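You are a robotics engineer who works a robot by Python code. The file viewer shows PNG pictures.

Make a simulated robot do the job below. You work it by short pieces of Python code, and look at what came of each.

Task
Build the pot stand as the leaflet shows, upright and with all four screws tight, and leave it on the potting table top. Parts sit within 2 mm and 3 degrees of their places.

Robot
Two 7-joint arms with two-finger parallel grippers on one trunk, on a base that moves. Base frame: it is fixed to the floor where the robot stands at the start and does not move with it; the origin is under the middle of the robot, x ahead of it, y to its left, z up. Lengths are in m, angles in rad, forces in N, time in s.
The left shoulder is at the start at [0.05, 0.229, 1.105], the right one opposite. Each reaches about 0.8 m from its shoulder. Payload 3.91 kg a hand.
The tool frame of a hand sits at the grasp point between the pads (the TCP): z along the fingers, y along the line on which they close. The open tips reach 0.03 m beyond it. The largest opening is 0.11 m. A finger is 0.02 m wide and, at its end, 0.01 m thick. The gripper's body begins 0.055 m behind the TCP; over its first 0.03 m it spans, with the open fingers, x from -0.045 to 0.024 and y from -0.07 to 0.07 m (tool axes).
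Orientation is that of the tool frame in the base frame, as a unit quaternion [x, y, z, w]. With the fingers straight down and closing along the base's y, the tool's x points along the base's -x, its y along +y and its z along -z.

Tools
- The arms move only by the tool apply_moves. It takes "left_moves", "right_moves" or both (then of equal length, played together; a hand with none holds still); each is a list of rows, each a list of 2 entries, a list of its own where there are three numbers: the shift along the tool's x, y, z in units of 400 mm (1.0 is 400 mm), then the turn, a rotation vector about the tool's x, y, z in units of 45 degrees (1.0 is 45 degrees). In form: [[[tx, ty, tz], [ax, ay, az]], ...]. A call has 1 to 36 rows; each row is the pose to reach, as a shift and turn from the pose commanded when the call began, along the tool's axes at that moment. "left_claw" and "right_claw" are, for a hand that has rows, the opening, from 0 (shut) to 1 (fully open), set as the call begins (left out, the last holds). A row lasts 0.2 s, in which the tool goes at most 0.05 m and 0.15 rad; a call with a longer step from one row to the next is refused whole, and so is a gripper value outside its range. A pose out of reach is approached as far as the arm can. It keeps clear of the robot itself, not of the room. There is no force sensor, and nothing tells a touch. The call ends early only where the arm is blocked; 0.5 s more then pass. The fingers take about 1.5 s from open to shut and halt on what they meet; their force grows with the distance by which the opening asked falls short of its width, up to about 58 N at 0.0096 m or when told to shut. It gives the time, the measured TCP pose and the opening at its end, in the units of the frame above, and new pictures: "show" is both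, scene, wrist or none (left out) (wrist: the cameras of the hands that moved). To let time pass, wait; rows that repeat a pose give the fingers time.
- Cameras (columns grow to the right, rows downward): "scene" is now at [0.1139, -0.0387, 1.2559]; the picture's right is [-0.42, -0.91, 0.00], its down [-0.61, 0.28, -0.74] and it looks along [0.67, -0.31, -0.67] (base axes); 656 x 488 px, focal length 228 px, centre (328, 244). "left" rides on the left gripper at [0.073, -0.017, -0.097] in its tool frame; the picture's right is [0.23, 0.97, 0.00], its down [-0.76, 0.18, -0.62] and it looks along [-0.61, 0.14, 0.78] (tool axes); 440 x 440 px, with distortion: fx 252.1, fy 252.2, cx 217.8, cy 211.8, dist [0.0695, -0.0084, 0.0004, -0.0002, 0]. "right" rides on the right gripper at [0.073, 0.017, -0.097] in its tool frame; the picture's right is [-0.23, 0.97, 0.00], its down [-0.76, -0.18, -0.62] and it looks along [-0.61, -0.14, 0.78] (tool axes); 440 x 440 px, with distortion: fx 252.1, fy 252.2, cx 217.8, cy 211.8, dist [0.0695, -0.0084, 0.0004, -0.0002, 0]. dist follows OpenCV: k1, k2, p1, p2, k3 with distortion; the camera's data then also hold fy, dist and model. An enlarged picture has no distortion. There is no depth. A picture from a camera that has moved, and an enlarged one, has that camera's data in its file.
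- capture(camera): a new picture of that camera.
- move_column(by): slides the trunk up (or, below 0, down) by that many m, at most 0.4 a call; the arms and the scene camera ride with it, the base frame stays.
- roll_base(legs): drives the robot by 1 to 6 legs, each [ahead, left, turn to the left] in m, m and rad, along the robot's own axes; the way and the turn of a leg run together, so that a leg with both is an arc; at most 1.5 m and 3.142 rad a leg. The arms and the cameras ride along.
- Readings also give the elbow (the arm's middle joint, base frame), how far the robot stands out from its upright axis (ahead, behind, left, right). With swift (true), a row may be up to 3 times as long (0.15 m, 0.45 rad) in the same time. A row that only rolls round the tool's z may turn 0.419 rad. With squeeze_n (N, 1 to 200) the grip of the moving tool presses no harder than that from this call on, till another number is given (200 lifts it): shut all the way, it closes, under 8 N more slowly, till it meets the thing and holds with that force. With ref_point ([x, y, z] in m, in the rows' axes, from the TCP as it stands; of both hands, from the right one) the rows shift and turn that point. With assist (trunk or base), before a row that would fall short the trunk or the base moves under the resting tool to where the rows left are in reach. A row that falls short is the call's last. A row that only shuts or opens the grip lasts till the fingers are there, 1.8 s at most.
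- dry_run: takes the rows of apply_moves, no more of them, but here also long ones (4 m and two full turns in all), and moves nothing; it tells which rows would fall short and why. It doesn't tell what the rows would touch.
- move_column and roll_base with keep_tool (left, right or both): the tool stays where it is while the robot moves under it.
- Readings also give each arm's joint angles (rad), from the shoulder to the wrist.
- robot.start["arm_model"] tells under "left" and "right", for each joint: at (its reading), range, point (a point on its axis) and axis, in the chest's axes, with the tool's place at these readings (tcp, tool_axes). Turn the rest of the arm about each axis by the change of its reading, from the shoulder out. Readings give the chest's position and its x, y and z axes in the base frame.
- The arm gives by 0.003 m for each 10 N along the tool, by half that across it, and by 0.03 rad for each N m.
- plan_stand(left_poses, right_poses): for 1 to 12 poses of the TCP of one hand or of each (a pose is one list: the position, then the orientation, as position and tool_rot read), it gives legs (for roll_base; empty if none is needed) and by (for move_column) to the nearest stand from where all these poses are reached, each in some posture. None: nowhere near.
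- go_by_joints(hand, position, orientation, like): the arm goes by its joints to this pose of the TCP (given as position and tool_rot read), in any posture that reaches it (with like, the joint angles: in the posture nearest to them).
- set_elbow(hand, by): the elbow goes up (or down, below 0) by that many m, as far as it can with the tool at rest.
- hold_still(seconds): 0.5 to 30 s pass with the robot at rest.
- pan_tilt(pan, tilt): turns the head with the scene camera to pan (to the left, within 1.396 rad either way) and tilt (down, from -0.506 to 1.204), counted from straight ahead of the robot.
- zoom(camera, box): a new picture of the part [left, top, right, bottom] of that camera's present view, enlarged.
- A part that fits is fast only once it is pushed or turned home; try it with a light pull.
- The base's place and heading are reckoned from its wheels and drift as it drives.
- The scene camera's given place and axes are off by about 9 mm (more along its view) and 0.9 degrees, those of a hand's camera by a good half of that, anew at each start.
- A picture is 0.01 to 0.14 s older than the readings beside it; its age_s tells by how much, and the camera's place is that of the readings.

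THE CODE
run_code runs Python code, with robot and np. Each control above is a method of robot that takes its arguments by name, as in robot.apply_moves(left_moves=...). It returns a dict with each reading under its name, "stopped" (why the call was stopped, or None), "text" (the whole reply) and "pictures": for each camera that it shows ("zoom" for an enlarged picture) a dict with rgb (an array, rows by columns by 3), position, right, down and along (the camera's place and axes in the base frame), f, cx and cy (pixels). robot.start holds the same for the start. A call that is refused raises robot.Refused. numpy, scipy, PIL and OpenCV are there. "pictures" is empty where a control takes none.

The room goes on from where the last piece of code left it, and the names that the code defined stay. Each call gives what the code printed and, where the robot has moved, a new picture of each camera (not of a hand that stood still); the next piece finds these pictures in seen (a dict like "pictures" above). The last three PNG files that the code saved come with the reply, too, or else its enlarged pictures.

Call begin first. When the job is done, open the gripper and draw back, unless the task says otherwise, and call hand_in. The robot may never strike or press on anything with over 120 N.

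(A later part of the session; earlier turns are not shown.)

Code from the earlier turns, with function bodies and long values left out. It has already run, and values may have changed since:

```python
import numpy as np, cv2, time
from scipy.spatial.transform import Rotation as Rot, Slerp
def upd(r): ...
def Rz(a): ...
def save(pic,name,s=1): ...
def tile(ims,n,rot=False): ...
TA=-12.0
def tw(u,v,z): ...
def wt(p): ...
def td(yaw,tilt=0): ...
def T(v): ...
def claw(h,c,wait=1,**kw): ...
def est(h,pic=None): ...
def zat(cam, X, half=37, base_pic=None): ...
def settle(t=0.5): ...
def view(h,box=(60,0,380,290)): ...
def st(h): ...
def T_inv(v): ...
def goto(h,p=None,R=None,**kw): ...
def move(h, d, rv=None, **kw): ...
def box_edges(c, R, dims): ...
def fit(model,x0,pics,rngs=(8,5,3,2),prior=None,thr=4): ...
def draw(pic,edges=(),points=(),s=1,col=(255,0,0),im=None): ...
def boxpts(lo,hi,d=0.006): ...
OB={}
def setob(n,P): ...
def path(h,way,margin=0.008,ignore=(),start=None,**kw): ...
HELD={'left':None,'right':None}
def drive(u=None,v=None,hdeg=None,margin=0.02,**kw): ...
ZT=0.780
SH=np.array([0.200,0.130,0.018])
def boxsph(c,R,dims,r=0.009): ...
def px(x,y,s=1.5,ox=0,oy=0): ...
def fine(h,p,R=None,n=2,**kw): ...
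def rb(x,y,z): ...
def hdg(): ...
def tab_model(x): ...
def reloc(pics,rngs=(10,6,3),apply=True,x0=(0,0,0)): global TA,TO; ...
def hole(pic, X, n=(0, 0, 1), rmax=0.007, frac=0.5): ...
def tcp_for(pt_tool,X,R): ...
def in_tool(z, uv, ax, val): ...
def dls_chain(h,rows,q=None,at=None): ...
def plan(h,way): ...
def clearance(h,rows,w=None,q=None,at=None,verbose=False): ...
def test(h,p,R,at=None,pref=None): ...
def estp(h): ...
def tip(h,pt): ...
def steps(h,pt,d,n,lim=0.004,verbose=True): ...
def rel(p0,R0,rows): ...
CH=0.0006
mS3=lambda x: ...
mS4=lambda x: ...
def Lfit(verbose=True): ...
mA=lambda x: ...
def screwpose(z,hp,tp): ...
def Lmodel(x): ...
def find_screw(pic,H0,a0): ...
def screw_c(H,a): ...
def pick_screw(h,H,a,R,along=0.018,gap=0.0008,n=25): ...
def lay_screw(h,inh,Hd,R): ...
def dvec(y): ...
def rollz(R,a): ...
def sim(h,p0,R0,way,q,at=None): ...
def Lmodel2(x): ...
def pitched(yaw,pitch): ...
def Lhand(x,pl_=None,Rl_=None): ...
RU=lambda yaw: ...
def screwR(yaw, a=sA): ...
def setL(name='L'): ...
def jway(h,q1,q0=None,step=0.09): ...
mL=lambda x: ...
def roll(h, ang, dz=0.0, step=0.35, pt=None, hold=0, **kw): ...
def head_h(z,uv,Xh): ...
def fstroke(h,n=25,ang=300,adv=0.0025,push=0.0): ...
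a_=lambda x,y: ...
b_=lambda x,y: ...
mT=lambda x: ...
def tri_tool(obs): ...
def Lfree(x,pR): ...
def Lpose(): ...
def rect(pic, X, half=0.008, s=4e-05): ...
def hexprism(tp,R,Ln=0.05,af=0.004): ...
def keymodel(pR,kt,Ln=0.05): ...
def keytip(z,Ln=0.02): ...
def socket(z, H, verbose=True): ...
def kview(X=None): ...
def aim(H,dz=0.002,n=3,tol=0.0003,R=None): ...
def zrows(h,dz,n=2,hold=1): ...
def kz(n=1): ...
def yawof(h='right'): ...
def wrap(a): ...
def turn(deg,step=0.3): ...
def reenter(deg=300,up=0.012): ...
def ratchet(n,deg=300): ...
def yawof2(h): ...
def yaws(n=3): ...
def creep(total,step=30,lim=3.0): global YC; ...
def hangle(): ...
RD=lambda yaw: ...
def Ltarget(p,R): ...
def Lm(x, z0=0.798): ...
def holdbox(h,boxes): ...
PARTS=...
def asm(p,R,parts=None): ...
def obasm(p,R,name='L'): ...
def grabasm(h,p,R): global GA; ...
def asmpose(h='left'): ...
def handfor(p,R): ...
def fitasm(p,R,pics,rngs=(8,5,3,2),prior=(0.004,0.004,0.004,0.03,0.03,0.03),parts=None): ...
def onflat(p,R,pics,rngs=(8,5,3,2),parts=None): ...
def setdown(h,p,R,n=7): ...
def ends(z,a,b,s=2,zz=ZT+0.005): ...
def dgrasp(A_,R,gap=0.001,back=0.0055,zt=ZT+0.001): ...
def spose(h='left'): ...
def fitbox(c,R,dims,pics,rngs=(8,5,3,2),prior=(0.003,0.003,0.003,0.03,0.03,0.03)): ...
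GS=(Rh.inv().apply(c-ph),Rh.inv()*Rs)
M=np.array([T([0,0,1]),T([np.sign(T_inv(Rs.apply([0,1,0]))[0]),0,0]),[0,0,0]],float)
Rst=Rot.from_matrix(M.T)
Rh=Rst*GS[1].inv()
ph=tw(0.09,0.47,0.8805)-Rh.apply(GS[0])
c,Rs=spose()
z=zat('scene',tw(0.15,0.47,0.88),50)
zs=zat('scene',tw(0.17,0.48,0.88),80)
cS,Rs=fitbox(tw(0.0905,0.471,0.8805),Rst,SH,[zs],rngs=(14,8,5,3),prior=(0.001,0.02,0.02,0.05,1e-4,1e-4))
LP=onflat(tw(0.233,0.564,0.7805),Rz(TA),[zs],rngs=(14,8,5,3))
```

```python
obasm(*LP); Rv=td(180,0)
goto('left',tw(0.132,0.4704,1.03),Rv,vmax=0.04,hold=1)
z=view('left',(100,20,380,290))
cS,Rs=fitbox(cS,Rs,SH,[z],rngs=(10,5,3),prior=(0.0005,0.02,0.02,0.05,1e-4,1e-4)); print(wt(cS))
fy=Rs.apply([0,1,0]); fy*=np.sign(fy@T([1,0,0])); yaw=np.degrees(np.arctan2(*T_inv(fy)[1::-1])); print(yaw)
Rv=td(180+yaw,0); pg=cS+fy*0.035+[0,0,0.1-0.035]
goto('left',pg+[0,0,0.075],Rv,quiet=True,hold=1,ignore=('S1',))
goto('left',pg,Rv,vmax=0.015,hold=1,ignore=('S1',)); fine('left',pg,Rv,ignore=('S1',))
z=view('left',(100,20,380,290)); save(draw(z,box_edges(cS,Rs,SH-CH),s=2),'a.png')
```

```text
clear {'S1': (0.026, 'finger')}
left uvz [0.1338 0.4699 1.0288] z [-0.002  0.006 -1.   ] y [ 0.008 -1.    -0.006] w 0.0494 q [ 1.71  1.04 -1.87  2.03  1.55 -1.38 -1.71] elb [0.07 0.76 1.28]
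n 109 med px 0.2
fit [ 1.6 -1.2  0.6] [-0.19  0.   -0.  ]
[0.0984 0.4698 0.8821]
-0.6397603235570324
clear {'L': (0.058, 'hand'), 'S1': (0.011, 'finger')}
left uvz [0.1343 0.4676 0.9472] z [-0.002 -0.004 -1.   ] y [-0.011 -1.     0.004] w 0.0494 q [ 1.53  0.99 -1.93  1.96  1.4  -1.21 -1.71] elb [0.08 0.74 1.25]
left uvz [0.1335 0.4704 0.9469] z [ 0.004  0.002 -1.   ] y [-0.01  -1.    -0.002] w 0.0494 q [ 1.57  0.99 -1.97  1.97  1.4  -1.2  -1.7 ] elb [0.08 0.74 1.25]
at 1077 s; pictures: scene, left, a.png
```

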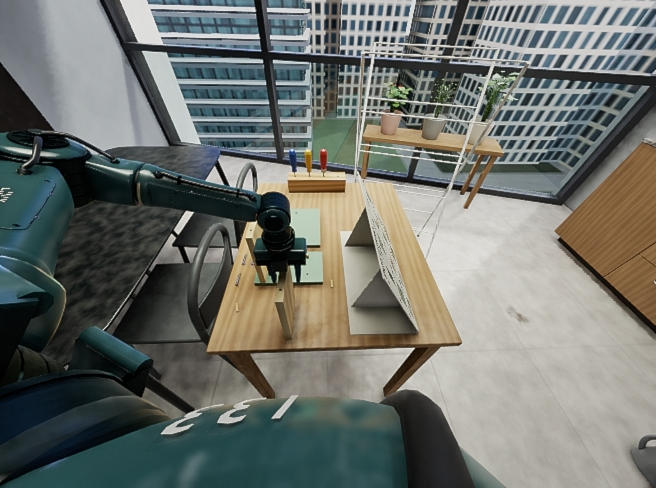

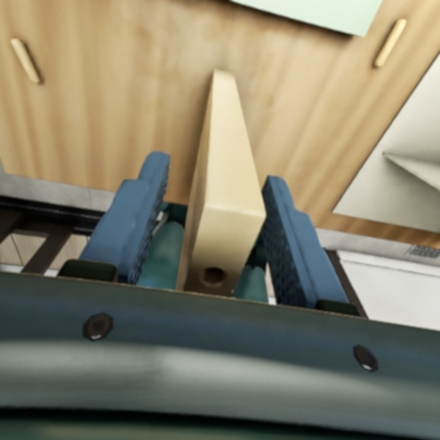

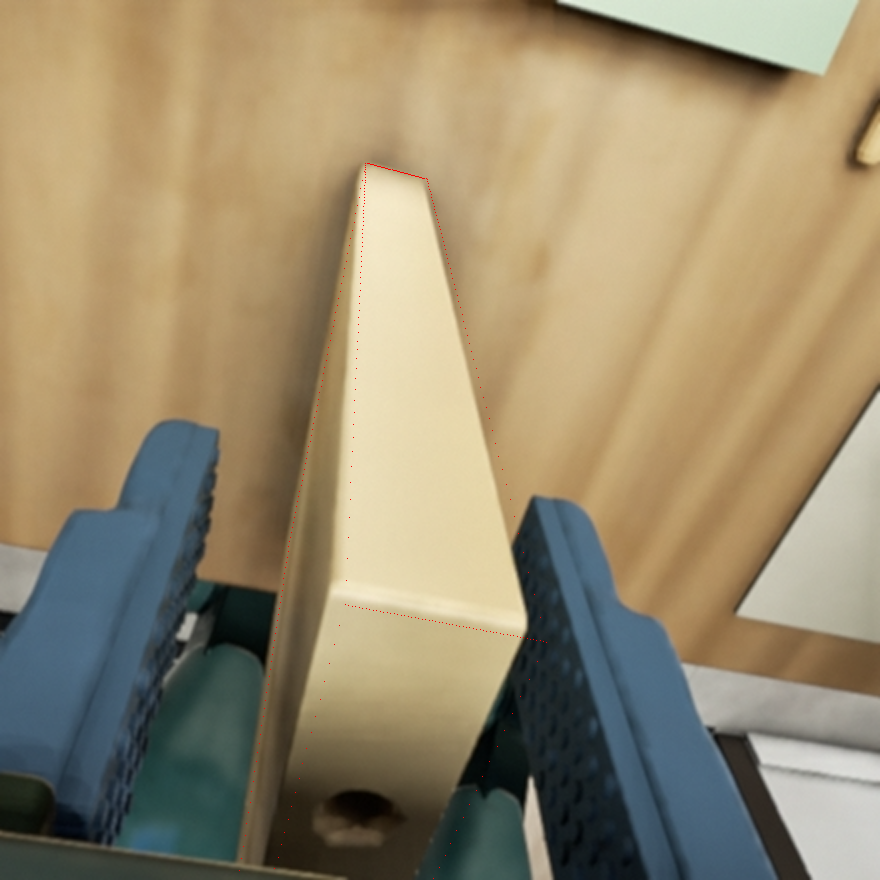

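```python
cS,Rs=fitbox(cS,Rs,SH,[z],rngs=(12,6,3),prior=(0.003,0.003,0.003,0.02,0.02,0.02))
ph,Rh=z['tcp']; fy=Rs.apply([0,1,0]); fy*=np.sign(fy@T([1,0,0])); up=Rs.apply([1,0,0]); d=Rh.inv().apply(cS+fy*0.035+up*0.065-ph); print(d)
move('left',T_inv(Rh.apply([d[0],d[1],0])),quiet=True,hold=1,ignore=('S1',))
claw('left',0.25,2); claw('left',0.0,2,squeeze_n=200); settle(0.5); st('left')
ph,Rh=estp('left'); GS=(Rh.inv().apply(cS-ph),Rh.inv()*Rs); OB.pop('S1',None); HELD['left']=boxsph(GS[0],GS[1],SH)
move('left',[0,0,0.06],vmax=0.015,hold=1)
c,Rs=spose(); z=view('left',(100,20,380,290)); zs=zat('scene',c,70)
c,Rs=fitbox(c,Rs,SH,[z,zs],rngs=(12,6,3,2)); ph,Rh=z['tcp']; GS=(Rh.inv().apply(c-ph),Rh.inv()*Rs); print(GS[0],GS[1].as_matrix().round(4))
save(tile([draw(z,box_edges(c,Rs,SH-CH),s=1.5),draw(zs,box_edges(c,Rs,SH-CH),s=1.5)],2),'a.png')
```

```text
n 113 med px 0.28
fit [-1.5  0.3 -1.4] [-0.17  0.05 -0.  ]
[-0.0009 -0.0005  0.0011]
left uvz [0.132  0.4701 0.947 ] z [ 0.004 -0.    -1.   ] y [-0.01 -1.    0.  ] w 0.0178 q [ 1.57  0.99 -1.97  1.97  1.4  -1.2  -1.7 ] elb [0.08 0.75 1.25]
clear {'L': (0.044, 'held')}
left uvz [0.1328 0.4704 1.0068] z [ 0.006  0.001 -1.   ] y [-0.013 -1.    -0.001] w 0.0178 q [ 1.67  1.03 -1.89  2.03  1.5  -1.34 -1.71] elb [0.07 0.76 1.27]
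n 201 med px 0.2
fit [ 0.1 -0.1  0.6] [0.13 0.03 0.16]
[-0.0349 -0.      0.0661] [[ 0.0028 -1.     -0.0012]
 [-0.0013 -0.0012  1.    ]
 [-1.     -0.0028 -0.0013]]
at 1082 s; pictures: scene, left, a.png
```

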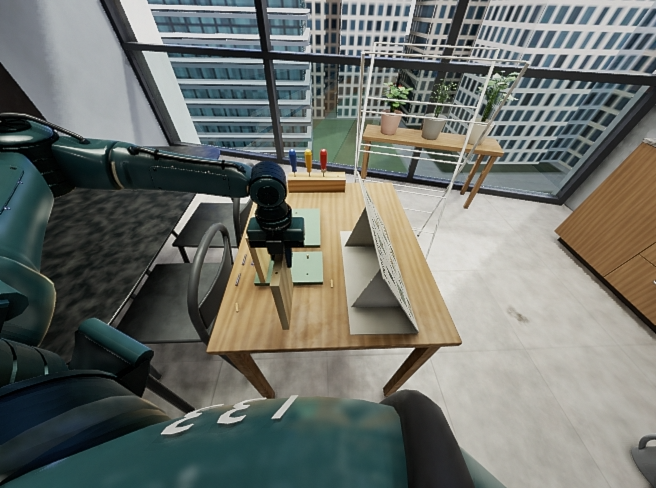

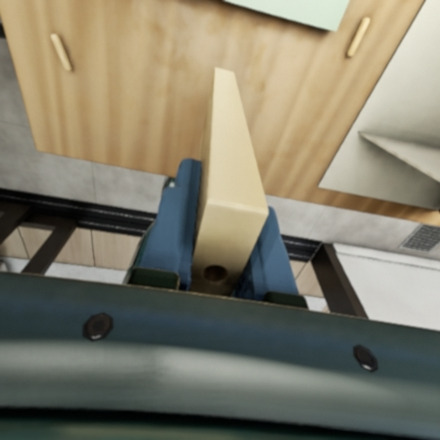

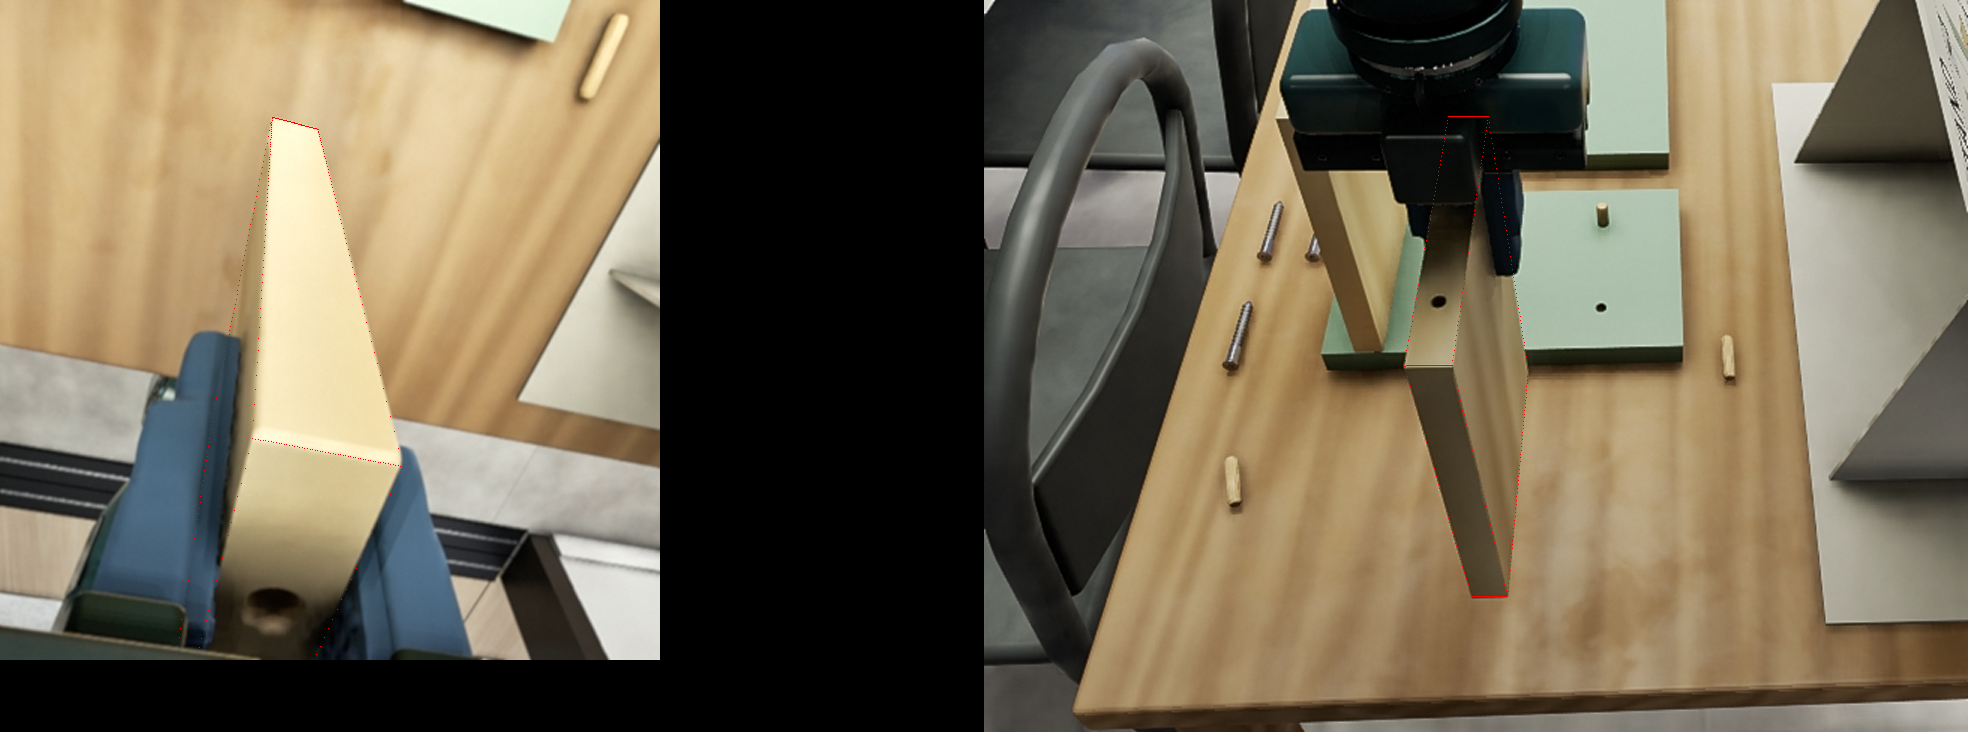

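```python
SB=GS[0]+GS[1].apply([-0.1,-0.035,0]); print(SB)
MS=Rot.from_matrix(np.array([[0,0,1],[-1,0,0],[0,-1,0]]).T); print(np.linalg.det(MS.as_matrix()))
def S1target(LP,h):
    R=LP[1]*MS*GS[1].inv(); return tcp_for(SB,LP[0]+LP[1].apply([0.07,-0.14,0.018+h]),R),R
pt,Rt=S1target(LP,0.023); print((Rt.inv()*est('left')[1]).magnitude())
way=[(tw(0.20,0.425,1.01),Rt),(pt+[0,0,0.02],Rt),(pt,Rt)]; plan('left',way)
path('left',way,vmax=0.025,hold=1,ignore=('L',)); fine('left',pt,Rt,ignore=('L',))
def relS1(verbose=True):
    z=view('left',(120,0,330,160)); zw=view('left',(0,0,400,290)); zs=zat('scene',LP[0]+LP[1].apply([0.02,-0.1,0.06]),42)
    out=[]
    for pics in ([z,zw],[zs]):
        La=fitasm(*LP,pics,rngs=(6,4,2),prior=(0.01,0.01,0.0002,1e-5,1e-5,0.02),parts=['A'])
        c,Rs=spose()
        if pics[0] is zs:
            P=lambda x:(c+T([x[0],x[1],0]),Rz(np.degrees(x[2]))*Rs); x=fit(lambda x:box_edges(*P(x),SH-CH),[0,0,0],pics,rngs=(5,3,2),prior=[0.003,0.003,0.01]); c,Rs=P(x)
        else:
            ph,Rh=z['tcp'];c,Rs=ph+Rh.apply(GS[0]),Rh*GS[1]
        b=La[1].inv().apply(c+Rs.apply([-0.1,-0.035,0])-La[0])-[0.07,-0.14,0.018]; e=np.degrees((La[1].inv()*Rs*MS.inv()).as_rotvec())
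        print(pics[0]['cam'],'hole offset mm',(b*1e3).round(2),'tilt deg',e.round(2)); out.append((b,e,draw(pics[0],asm(*La)+box_edges(c,Rs,SH-CH),s=1.5)))
    save(tile([o[2] for o in out],2),'a.png'); return out
o=relS1()
```

```text
[-0.0002  0.0001  0.1662]
1.0
0.01489417401572137
  end q [ 1.56  0.64 -1.83  1.13  1.67 -1.33 -2.22] min margin 0.54 elb [0.11 0.64 1.25]
every row is in reach {'L': (0.023, 'held')}
clear {'L': (0.023, 'held')}
left uvz [0.3063 0.4223 0.9871] z [-0.     0.004 -1.   ] y [-0.003 -1.    -0.004] w 0.0178 q [ 1.52  0.64 -1.8   1.13  1.64 -1.33 -2.22] elb [0.11 0.64 1.25]
left uvz [0.3062 0.4247 0.988 ] z [-0.003 -0.005 -1.   ] y [ 0.007 -1.     0.005] w 0.0178 q [ 1.52  0.65 -1.79  1.13  1.65 -1.33 -2.22] elb [0.11 0.65 1.25]
n 150 med px 0.07
fit [-0.3 -1.5 -4. ] [ 0.   -0.    0.03]
left hole offset mm [-0.15  1.67 26.27] tilt deg [-0.32  0.29  0.23]
n 175 med px 0.2
fit [-1.3  0.3  2.5] [-0.   -0.   -0.01]
n 102 med px 0.27
scene hole offset mm [-0.56  1.17 19.79] tilt deg [-0.32  0.29  0.63]
at 1086 s; pictures: scene, left, a.png
```

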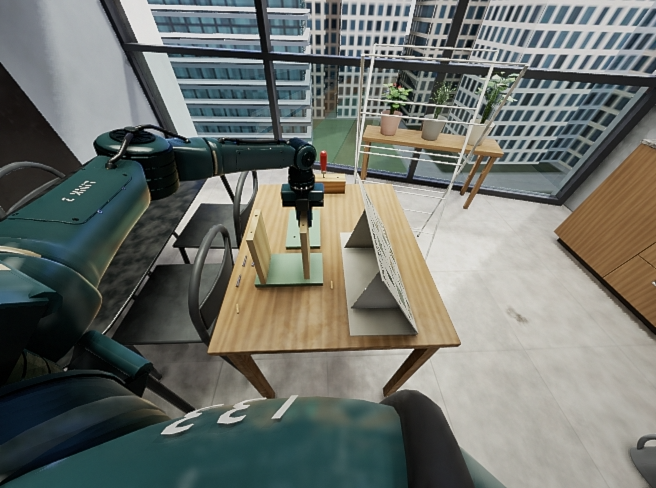

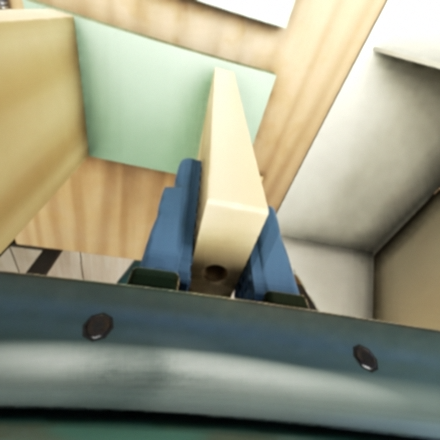

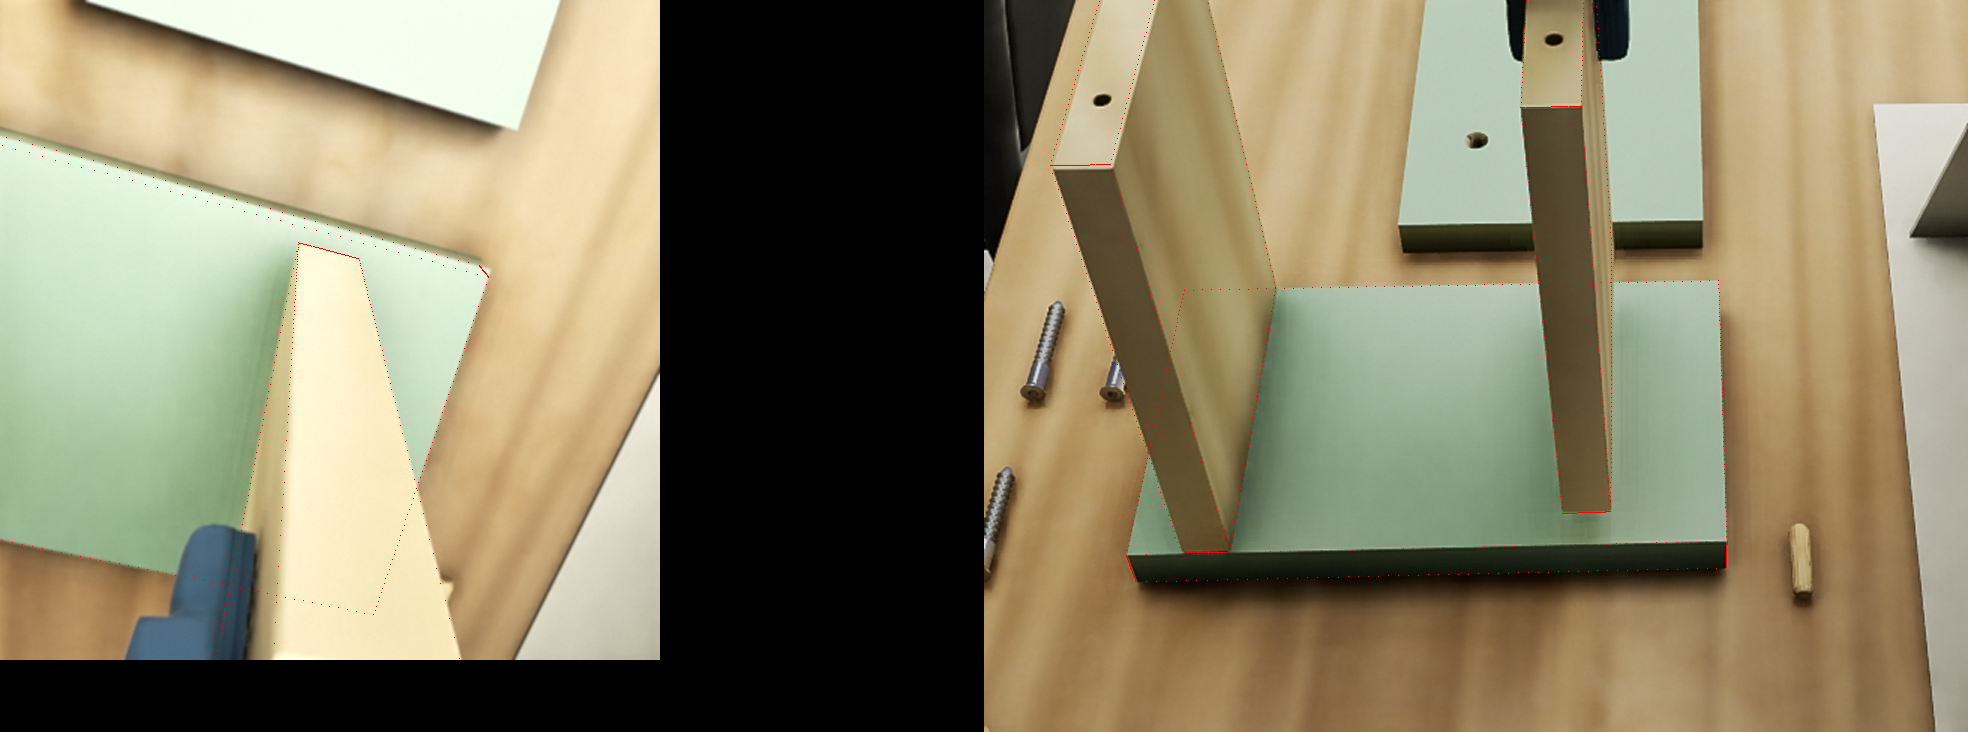

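```python
def topedges(E): return [e for e in E if e[2][2]>0.9 or e[3][2]>0.9]
def fit2d(p,R,pics,model,rngs=(6,4,2)):
    P=lambda x:(p+T([x[0],x[1],0]),Rz(np.degrees(x[2]))*R)
    x=fit(lambda x:model(*P(x)),np.zeros(3),pics,rngs=rngs); print('fit2d',(x[:2]*1e3).round(1),np.degrees(x[2]).round(2)); return P(x)
LP=(np.r_[LP[0][:2],0.7808],LP[1])
def relS1():
    z=view('left',(120,0,330,160)); zw=view('left',(0,0,400,290)); zs=zat('scene',LP[0]+LP[1].apply([0.02,-0.1,0.06]),42)
    out=[]
    for pics in ([z,zw],[zs]):
        La=fit2d(*LP,pics,lambda p,R:topedges(asm(p,R,['A'])))
        c,Rs=spose()
        if pics[0] is zs: c,Rs=fit2d(c,Rs,pics,lambda p,R:box_edges(p,R,SH-CH),(4,3,2))
        else:
            ph,Rh=z['tcp'];c,Rs=ph+Rh.apply(GS[0]),Rh*GS[1]
        b=La[1].inv().apply(c+Rs.apply([-0.1,-0.035,0])-La[0])-[0.07,-0.14,0.018]; e=np.degrees((La[1].inv()*Rs*MS.inv()).as_rotvec())
        print(pics[0]['cam'],'hole offset mm',(b*1e3).round(2),'tilt deg',e.round(2)); out.append((b,e,draw(pics[0],asm(*La)+box_edges(c,Rs,SH-CH),s=1.5)))
    save(tile([o[2] for o in out],2),'a.png'); return out
o=relS1()
```

```text
n 143 med px 0.08
fit2d [ 2.4 -0.7] 0.07
left hole offset mm [-2.95  0.83 22.86] tilt deg [-0.32  0.29  0.2 ]
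n 117 med px 0.37
fit2d [1.  0.4] -0.07
n 99 med px 0.27
fit2d [-1.5  1.1] 0.39
scene hole offset mm [-2.71  1.25 22.86] tilt deg [-0.32  0.29  0.73]
at 1086 s; pictures: a.png
```

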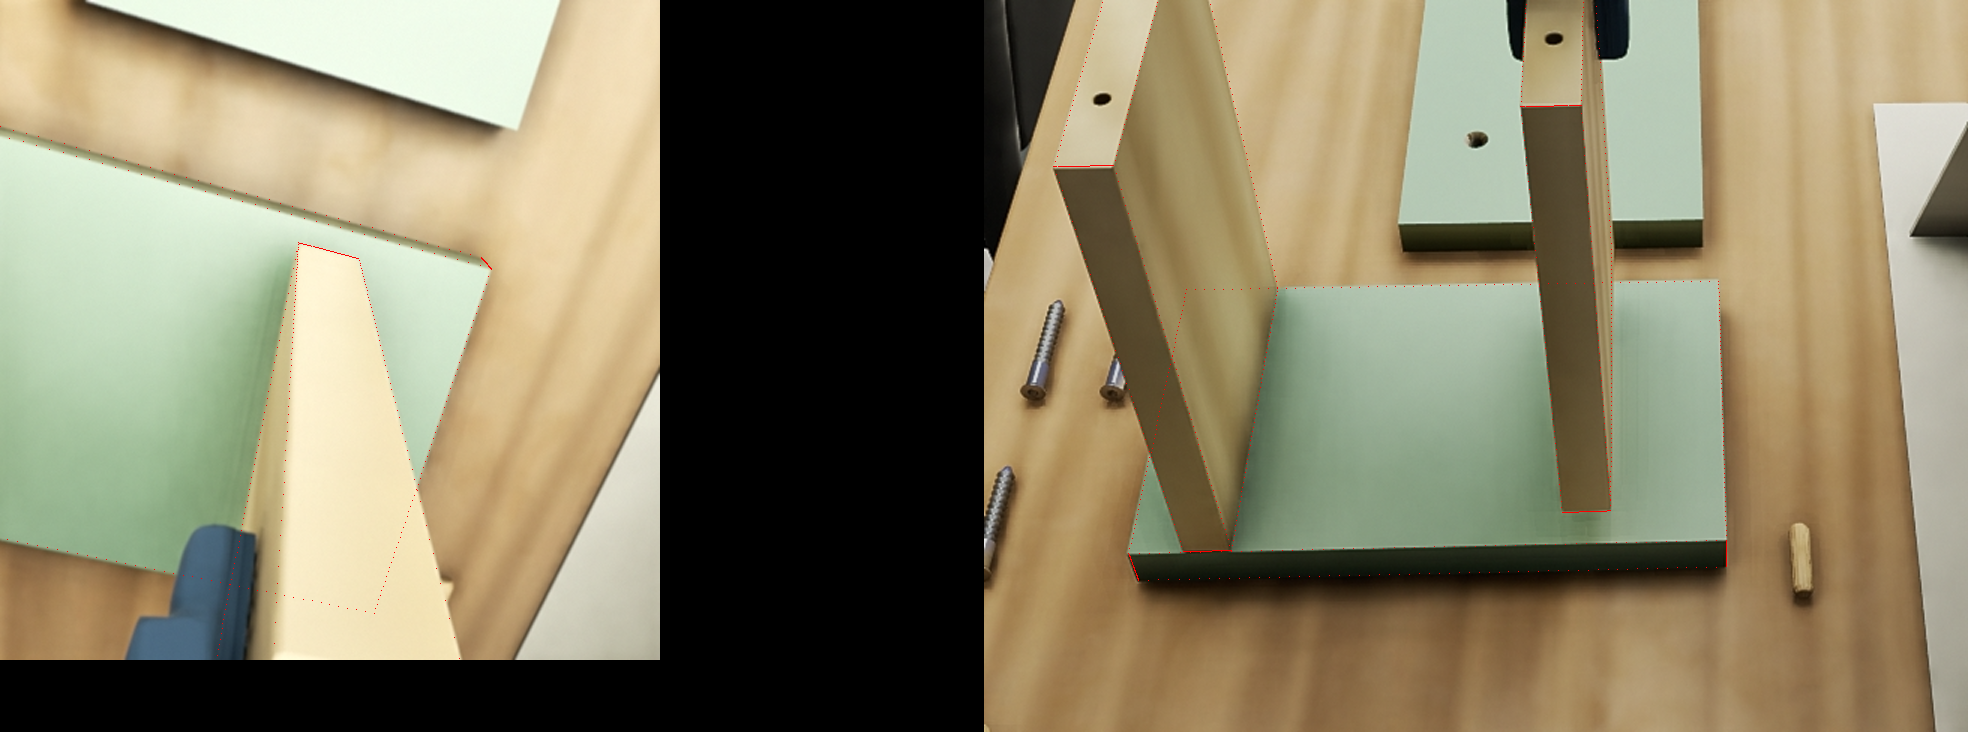

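```python
def corr(h,pt_tool,d,e,**kw):
    # shift the tool point by d and turn about it by e (deg), both in table axes
    p,R=estp(h); dR=Rot.from_rotvec(T(np.radians(e))); r=R.apply(pt_tool)
    return move(h,np.array(d)+T_inv(r-dR.apply(r)),np.radians(e),quiet=True,hold=1,margin=-1,**kw)
corr('left',SB,[0.00285,-0.001,-0.0025],[0.32,-0.29,-0.3])
o=relS1()
b=(o[0][0]*0.65+o[1][0]*0.35); e=o[0][1]*0.65+o[1][1]*0.35
if np.abs(b[:2]).max()>0.0004:
    corr('left',SB,[-b[0],-b[1],0],[0,0,0]); o=relS1()
```

```text
n 140 med px 0.09
fit2d [ 3.1 -0.8] -0.06
left hole offset mm [ 0.13 -0.36 20.61] tilt deg [ 0.1  -0.01 -0.34]
n 117 med px 0.35
fit2d [1.  0.4] -0.06
n 99 med px 0.31
fit2d [-1.2  0.8] 0.24
scene hole offset mm [ 1.02 -0.57 20.61] tilt deg [ 0.1  -0.   -0.09]
n 142 med px 0.11
fit2d [ 3.2 -0.8] -0.03
left hole offset mm [-0.55  0.16 20.45] tilt deg [ 0.1  -0.07 -0.37]
n 117 med px 0.36
fit2d [1.  0.3] -0.07
n 98 med px 0.32
fit2d [-1.9  0.7] 0.28
scene hole offset mm [-0.25 -0.1  20.45] tilt deg [ 0.1  -0.07 -0.05]
at 1087 s; pictures: scene, a.png
```

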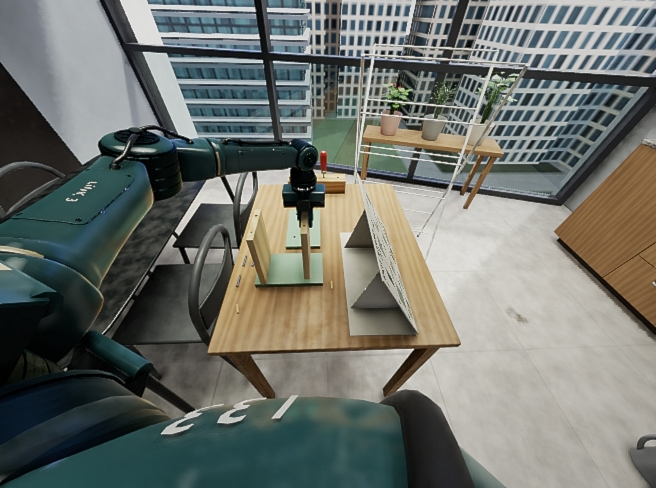

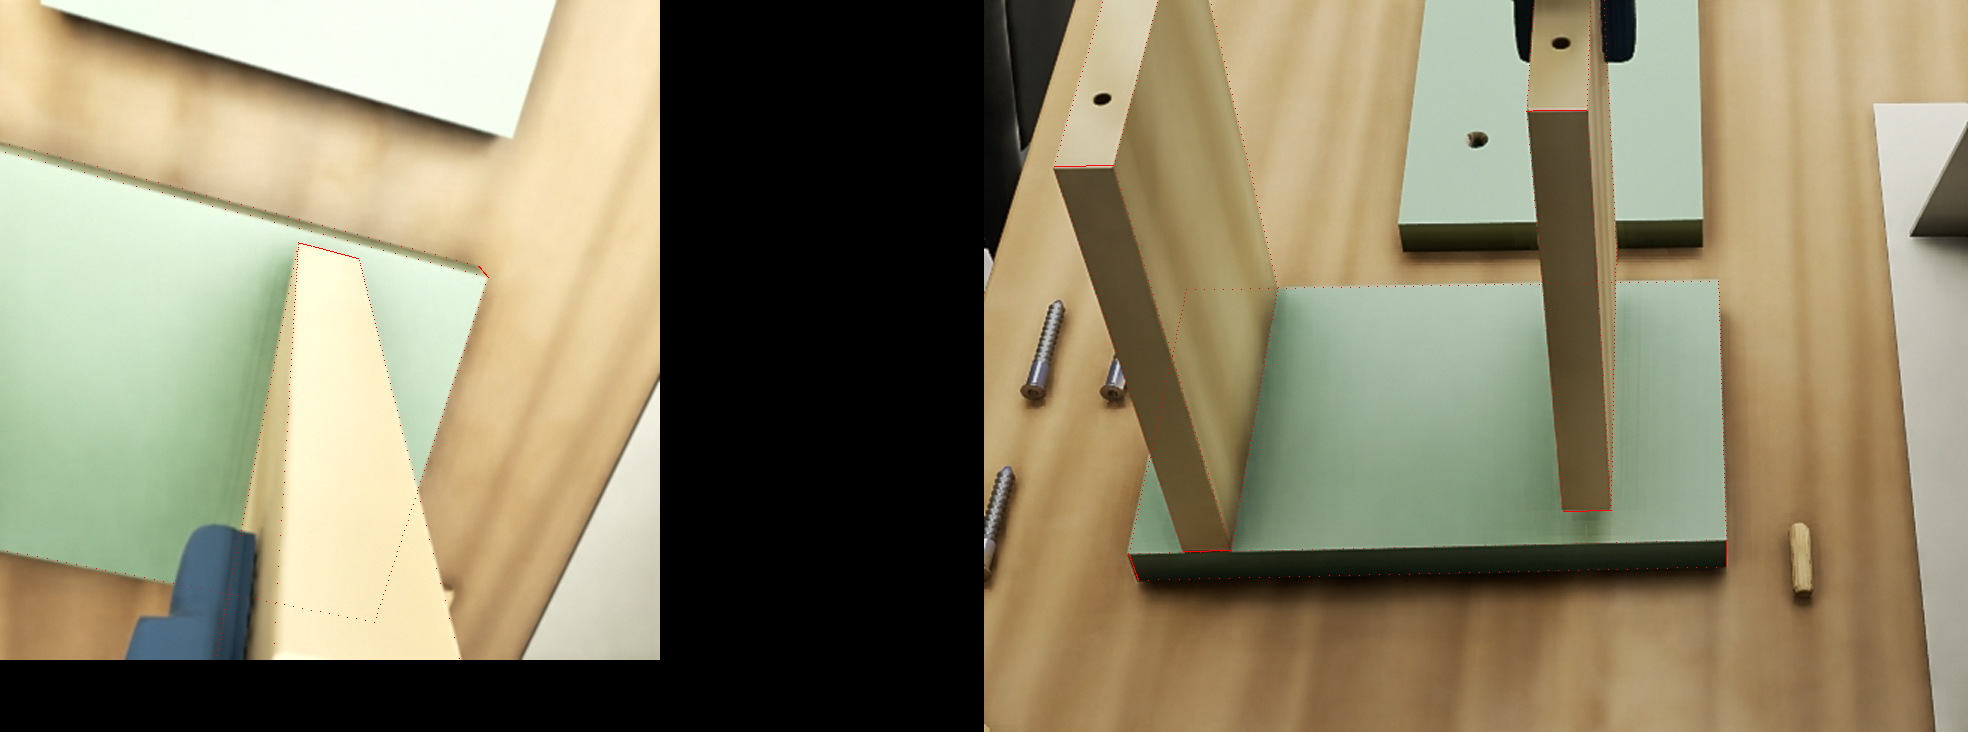

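```python
corr('left',SB,[0.0003,0,0],[0,0,0.2])
dev=steps('left',SB,[0,0,-0.002],7,lim=0.005)
o=relS1()
```

```text
0 [0.3087 0.4233 0.8176] dev mm [-0.1  0.1  0.3]
1 [0.3088 0.4226 0.8149] dev mm [-0.  -0.6 -0.4]
2 [0.3091 0.4223 0.8143] dev mm [ 0.3 -0.9  1. ]
3 [0.3083 0.4236 0.8134] dev mm [-0.6  0.3  2.1]
4 [0.3081 0.4238 0.8117] dev mm [-0.7  0.6  2.4]
5 [0.3077 0.424  0.8121] dev mm [-1.2  0.8  4.8]
n 141 med px 0.1
fit2d [ 1.5 -0.2] -0.04
left hole offset mm [-0.11  0.54 13.35] tilt deg [ 0.23  0.01 -0.33]
n 117 med px 0.39
fit2d [1.  0.3] -0.12
n 100 med px 0.27
fit2d [-1.2  0.2] 0.33
scene hole offset mm [-0.67  0.48 13.35] tilt deg [0.23 0.01 0.07]
at 1091 s; pictures: scene, left, a.png
```

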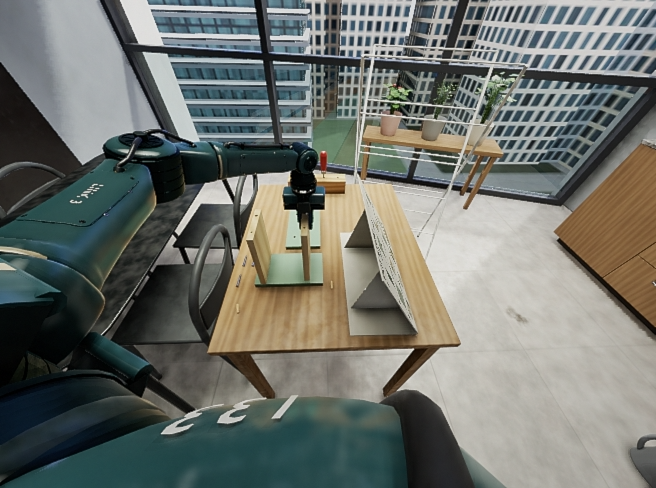

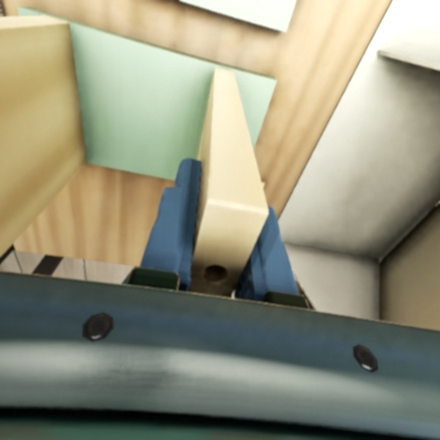

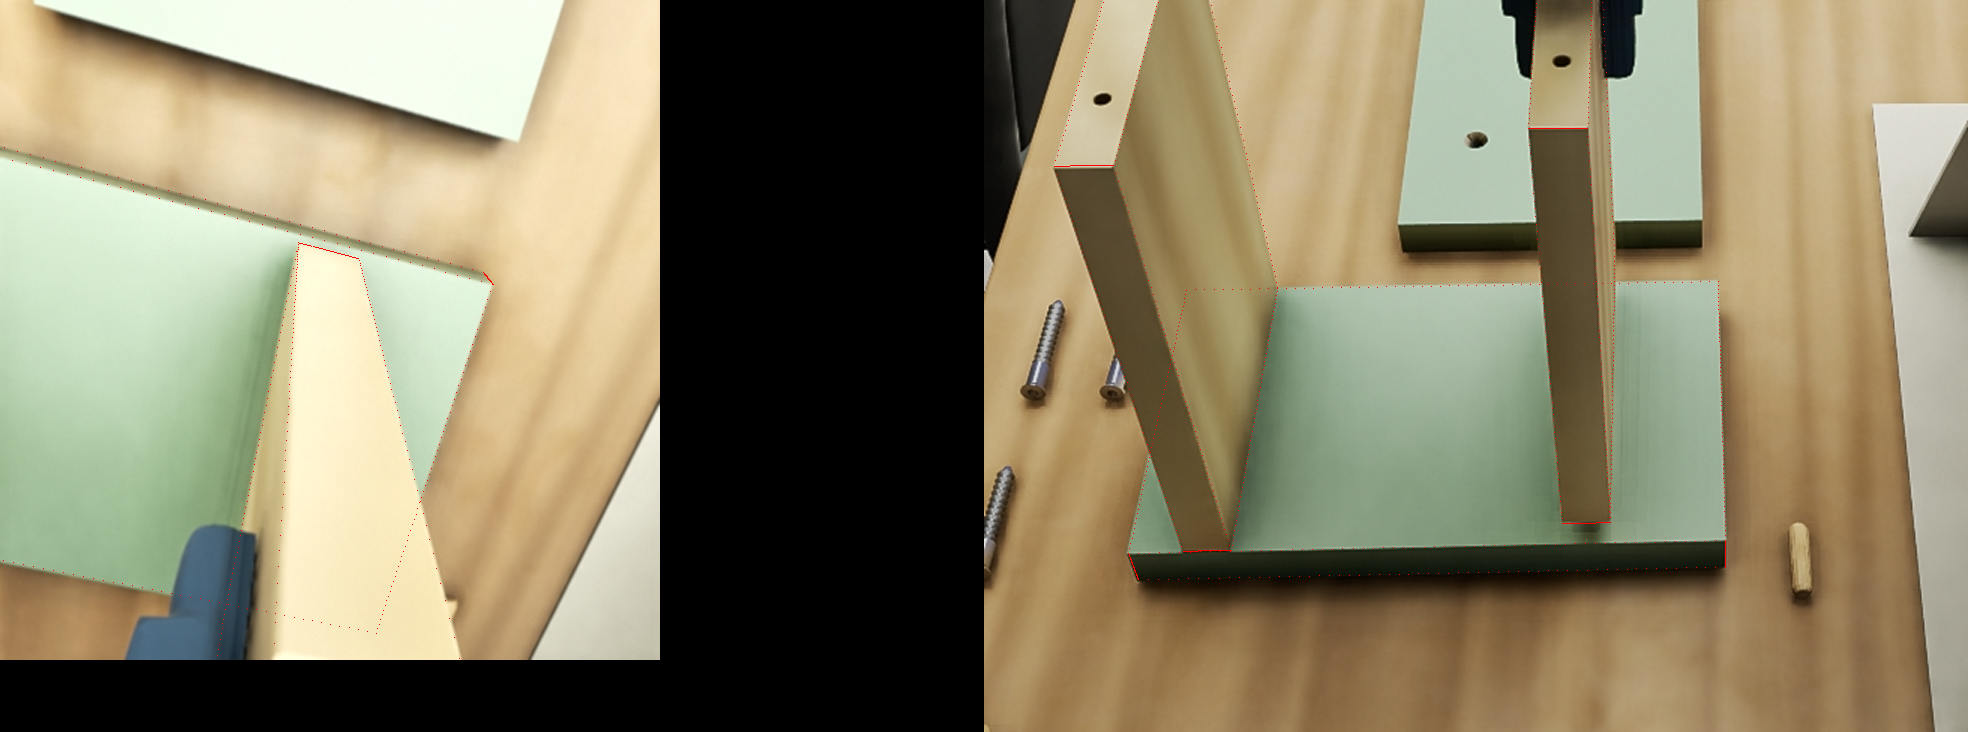

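```python
corr('left',SB,[0,0,0],[0,0,0.25])
dev=steps('left',SB,[0,0,-0.003],11,lim=0.0165)
o=relS1(); st('left')
```

```text
0 [0.3078 0.4232 0.8104] dev mm [-0.  -0.7  1.7]
1 [0.3082 0.4237 0.8088] dev mm [ 0.4 -0.2  3.1]
2 [0.3085 0.4234 0.8075] dev mm [ 0.7 -0.5  4.8]
3 [0.3078 0.4229 0.8065] dev mm [ 0.1 -1.   6.8]
4 [0.3076 0.4229 0.8045] dev mm [-0.1 -1.   7.8]
5 [0.3075 0.4235 0.8032] dev mm [-0.3 -0.4  9.5]
6 [0.3079 0.4237 0.8026] dev mm [ 0.1 -0.2 11.9]
7 [0.3077 0.4237 0.8009] dev mm [-0.1 -0.2 13.2]
8 [0.308  0.424  0.8006] dev mm [ 0.2  0.1 15.9]
9 [0.3081 0.4235 0.7995] dev mm [ 0.3 -0.4 17.8]
n 141 med px 0.14
fit2d [ 1.9 -0.5] -0.04
left hole offset mm [-0.1   0.33  0.69] tilt deg [ 0.26 -0.06  0.2 ]
n 117 med px 0.48
fit2d [1.1 0.2] -0.07
n 103 med px 0.28
fit2d [-1.5  0.5] 0.22
scene hole offset mm [-0.63  0.25  0.69] tilt deg [ 0.26 -0.06  0.46]
left uvz [0.3074 0.423  0.9661] z [ 0.003  0.006 -1.   ] y [ 0.005 -1.    -0.006] w 0.0178 q [ 1.47  0.61 -1.78  1.06  1.62 -1.3  -2.25] elb [0.12 0.63 1.23]
at 1096 s; pictures: scene, right, left, a.png
```

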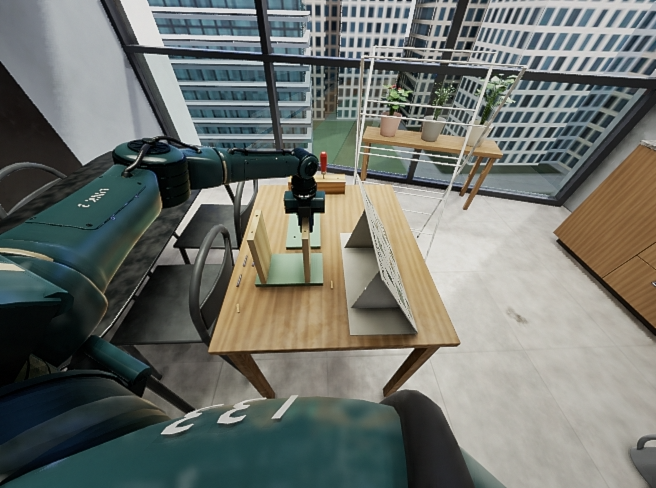

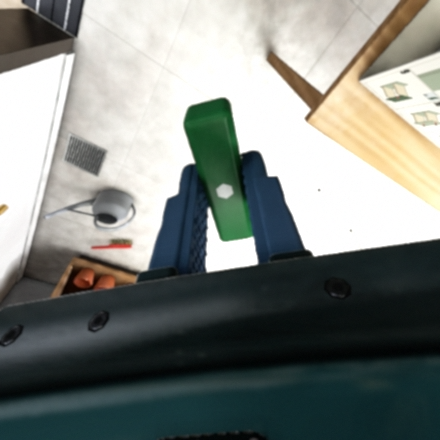

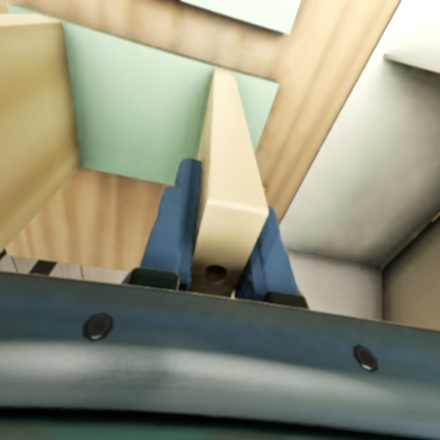

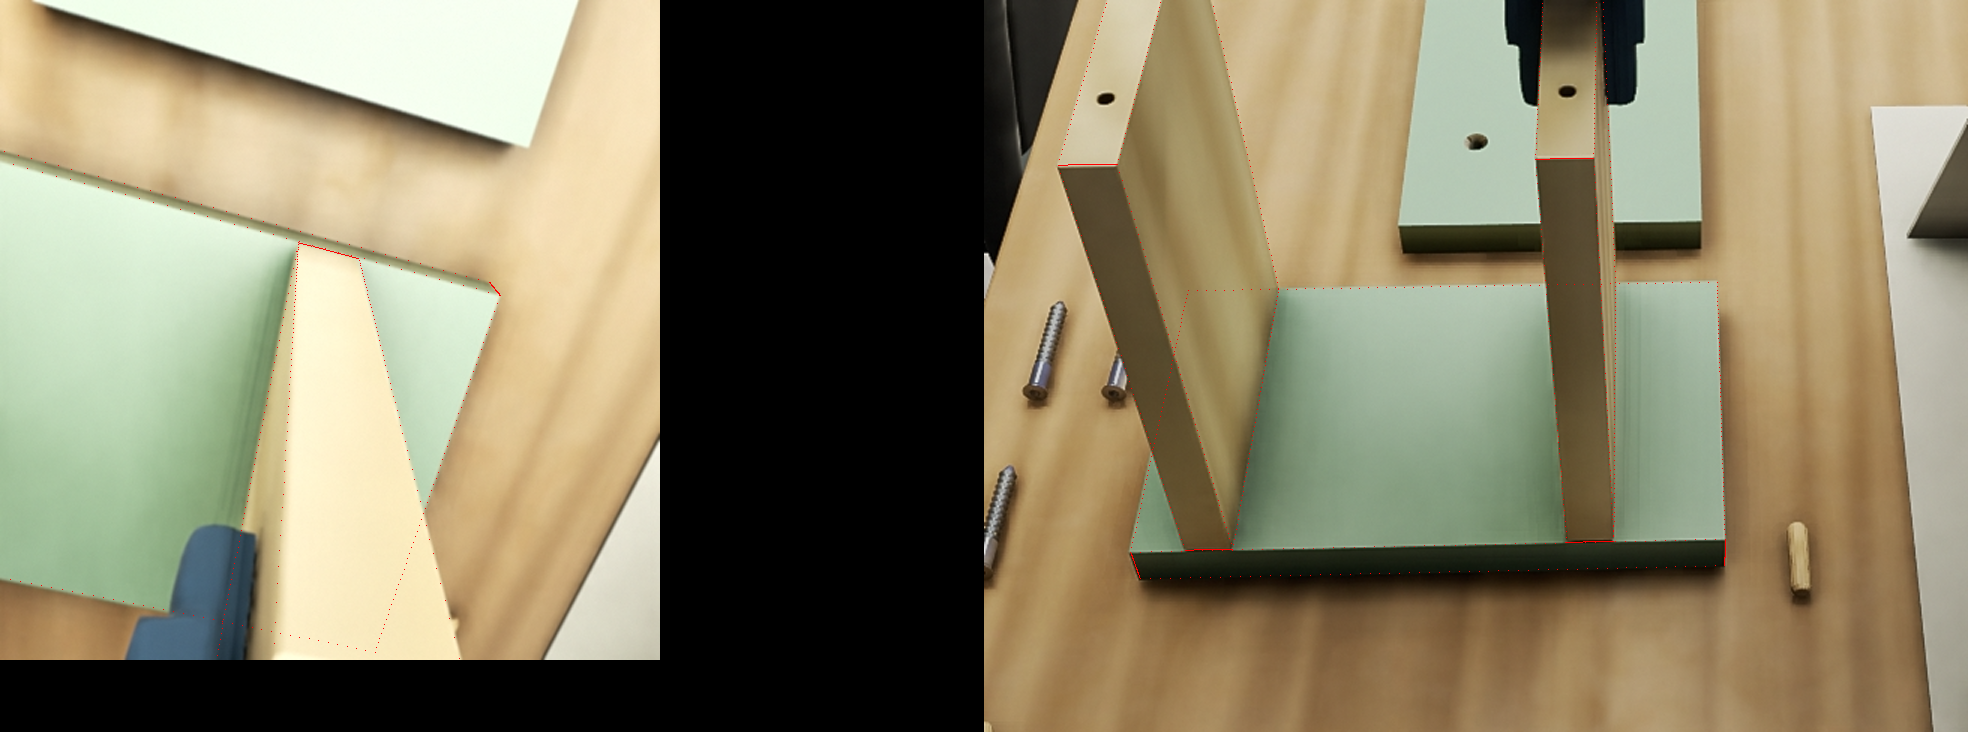

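```python
corr('left',SB,[0,0,0],[0,0,-0.2])
dev=steps('left',SB,[0,0,-0.0025],1,lim=0.0165)
o=relS1()
move('left',[0,0,0.024],quiet=True,hold=1,margin=-1,vmax=0.01); print(wt(tip('left',SB)))
claw('left',0.22,2); claw('left',0.45,2)
HAVE=['A','S2','S1']; HELD['left']=np.zeros((0,4)); obasm(*LP)
move('left',[0,0,0.10],ignore=('L',),vmax=0.03); move('left',[-0.10,0.2,0.05],vmax=0.04,hold=1)
zs=zat('scene',LP[0]+LP[1].apply([0.02,-0.07,0.12]),62)
LP=fit2d(*LP,[zs],lambda p,R:asm(p,R,['A','S2']))
c,Rs=fitbox(LP[0]+LP[1].apply(PARTS['S1'][0]),LP[1],PARTS['S1'][1],[zs],prior=(0.01,0.01,0.01,0.1,0.1,0.1))
save(draw(zs,asm(*LP),s=2),'a.png'); save(zat('scene',LP[0]+LP[1].apply([-0.03,-0.14,0.018]),14),'b.png',1.5)
```

```text
0 [0.3081 0.423  0.7992] dev mm [ 0.1 -0.1  2.4]
n 141 med px 0.13
fit2d [ 2.1 -0.9] -0.12
left hole offset mm [-0.01  0.33  0.42] tilt deg [ 0.27 -0.08  0.23]
n 117 med px 0.5
fit2d [1.  0.2] -0.07
n 102 med px 0.29
fit2d [-1.4  0.9] 0.29
scene hole offset mm [-0.5   0.24  0.42] tilt deg [ 0.27 -0.08  0.47]
[0.309  0.4234 0.7987]
clear {'L': (0.013, 'finger')}
left uvz [0.3076 0.4235 1.0654] z [ 0.006  0.002 -1.   ] y [ 0.004 -1.    -0.002] w 0.0498 q [ 1.62  0.67 -1.69  1.17  1.64 -1.5  -2.21] elb [0.11 0.65 1.27]
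clear {'L': (0.04, 'finger')}
left uvz [0.2088 0.6223 1.1148] z [ 0.006  0.002 -1.   ] y [ 0.003 -1.    -0.002] w 0.0498 q [ 1.76  1.39 -1.68  1.83  1.62 -1.64 -2.26] elb [0.   0.84 1.28]
n 254 med px 0.2
fit2d [0.5 0.6] -0.07
n 95 med px 0.12
fit [-0.4 -0.2  0.1] [-0.03 -0.06  0.31]
at 1104 s; pictures: scene, right, left, a.png, b.png
```

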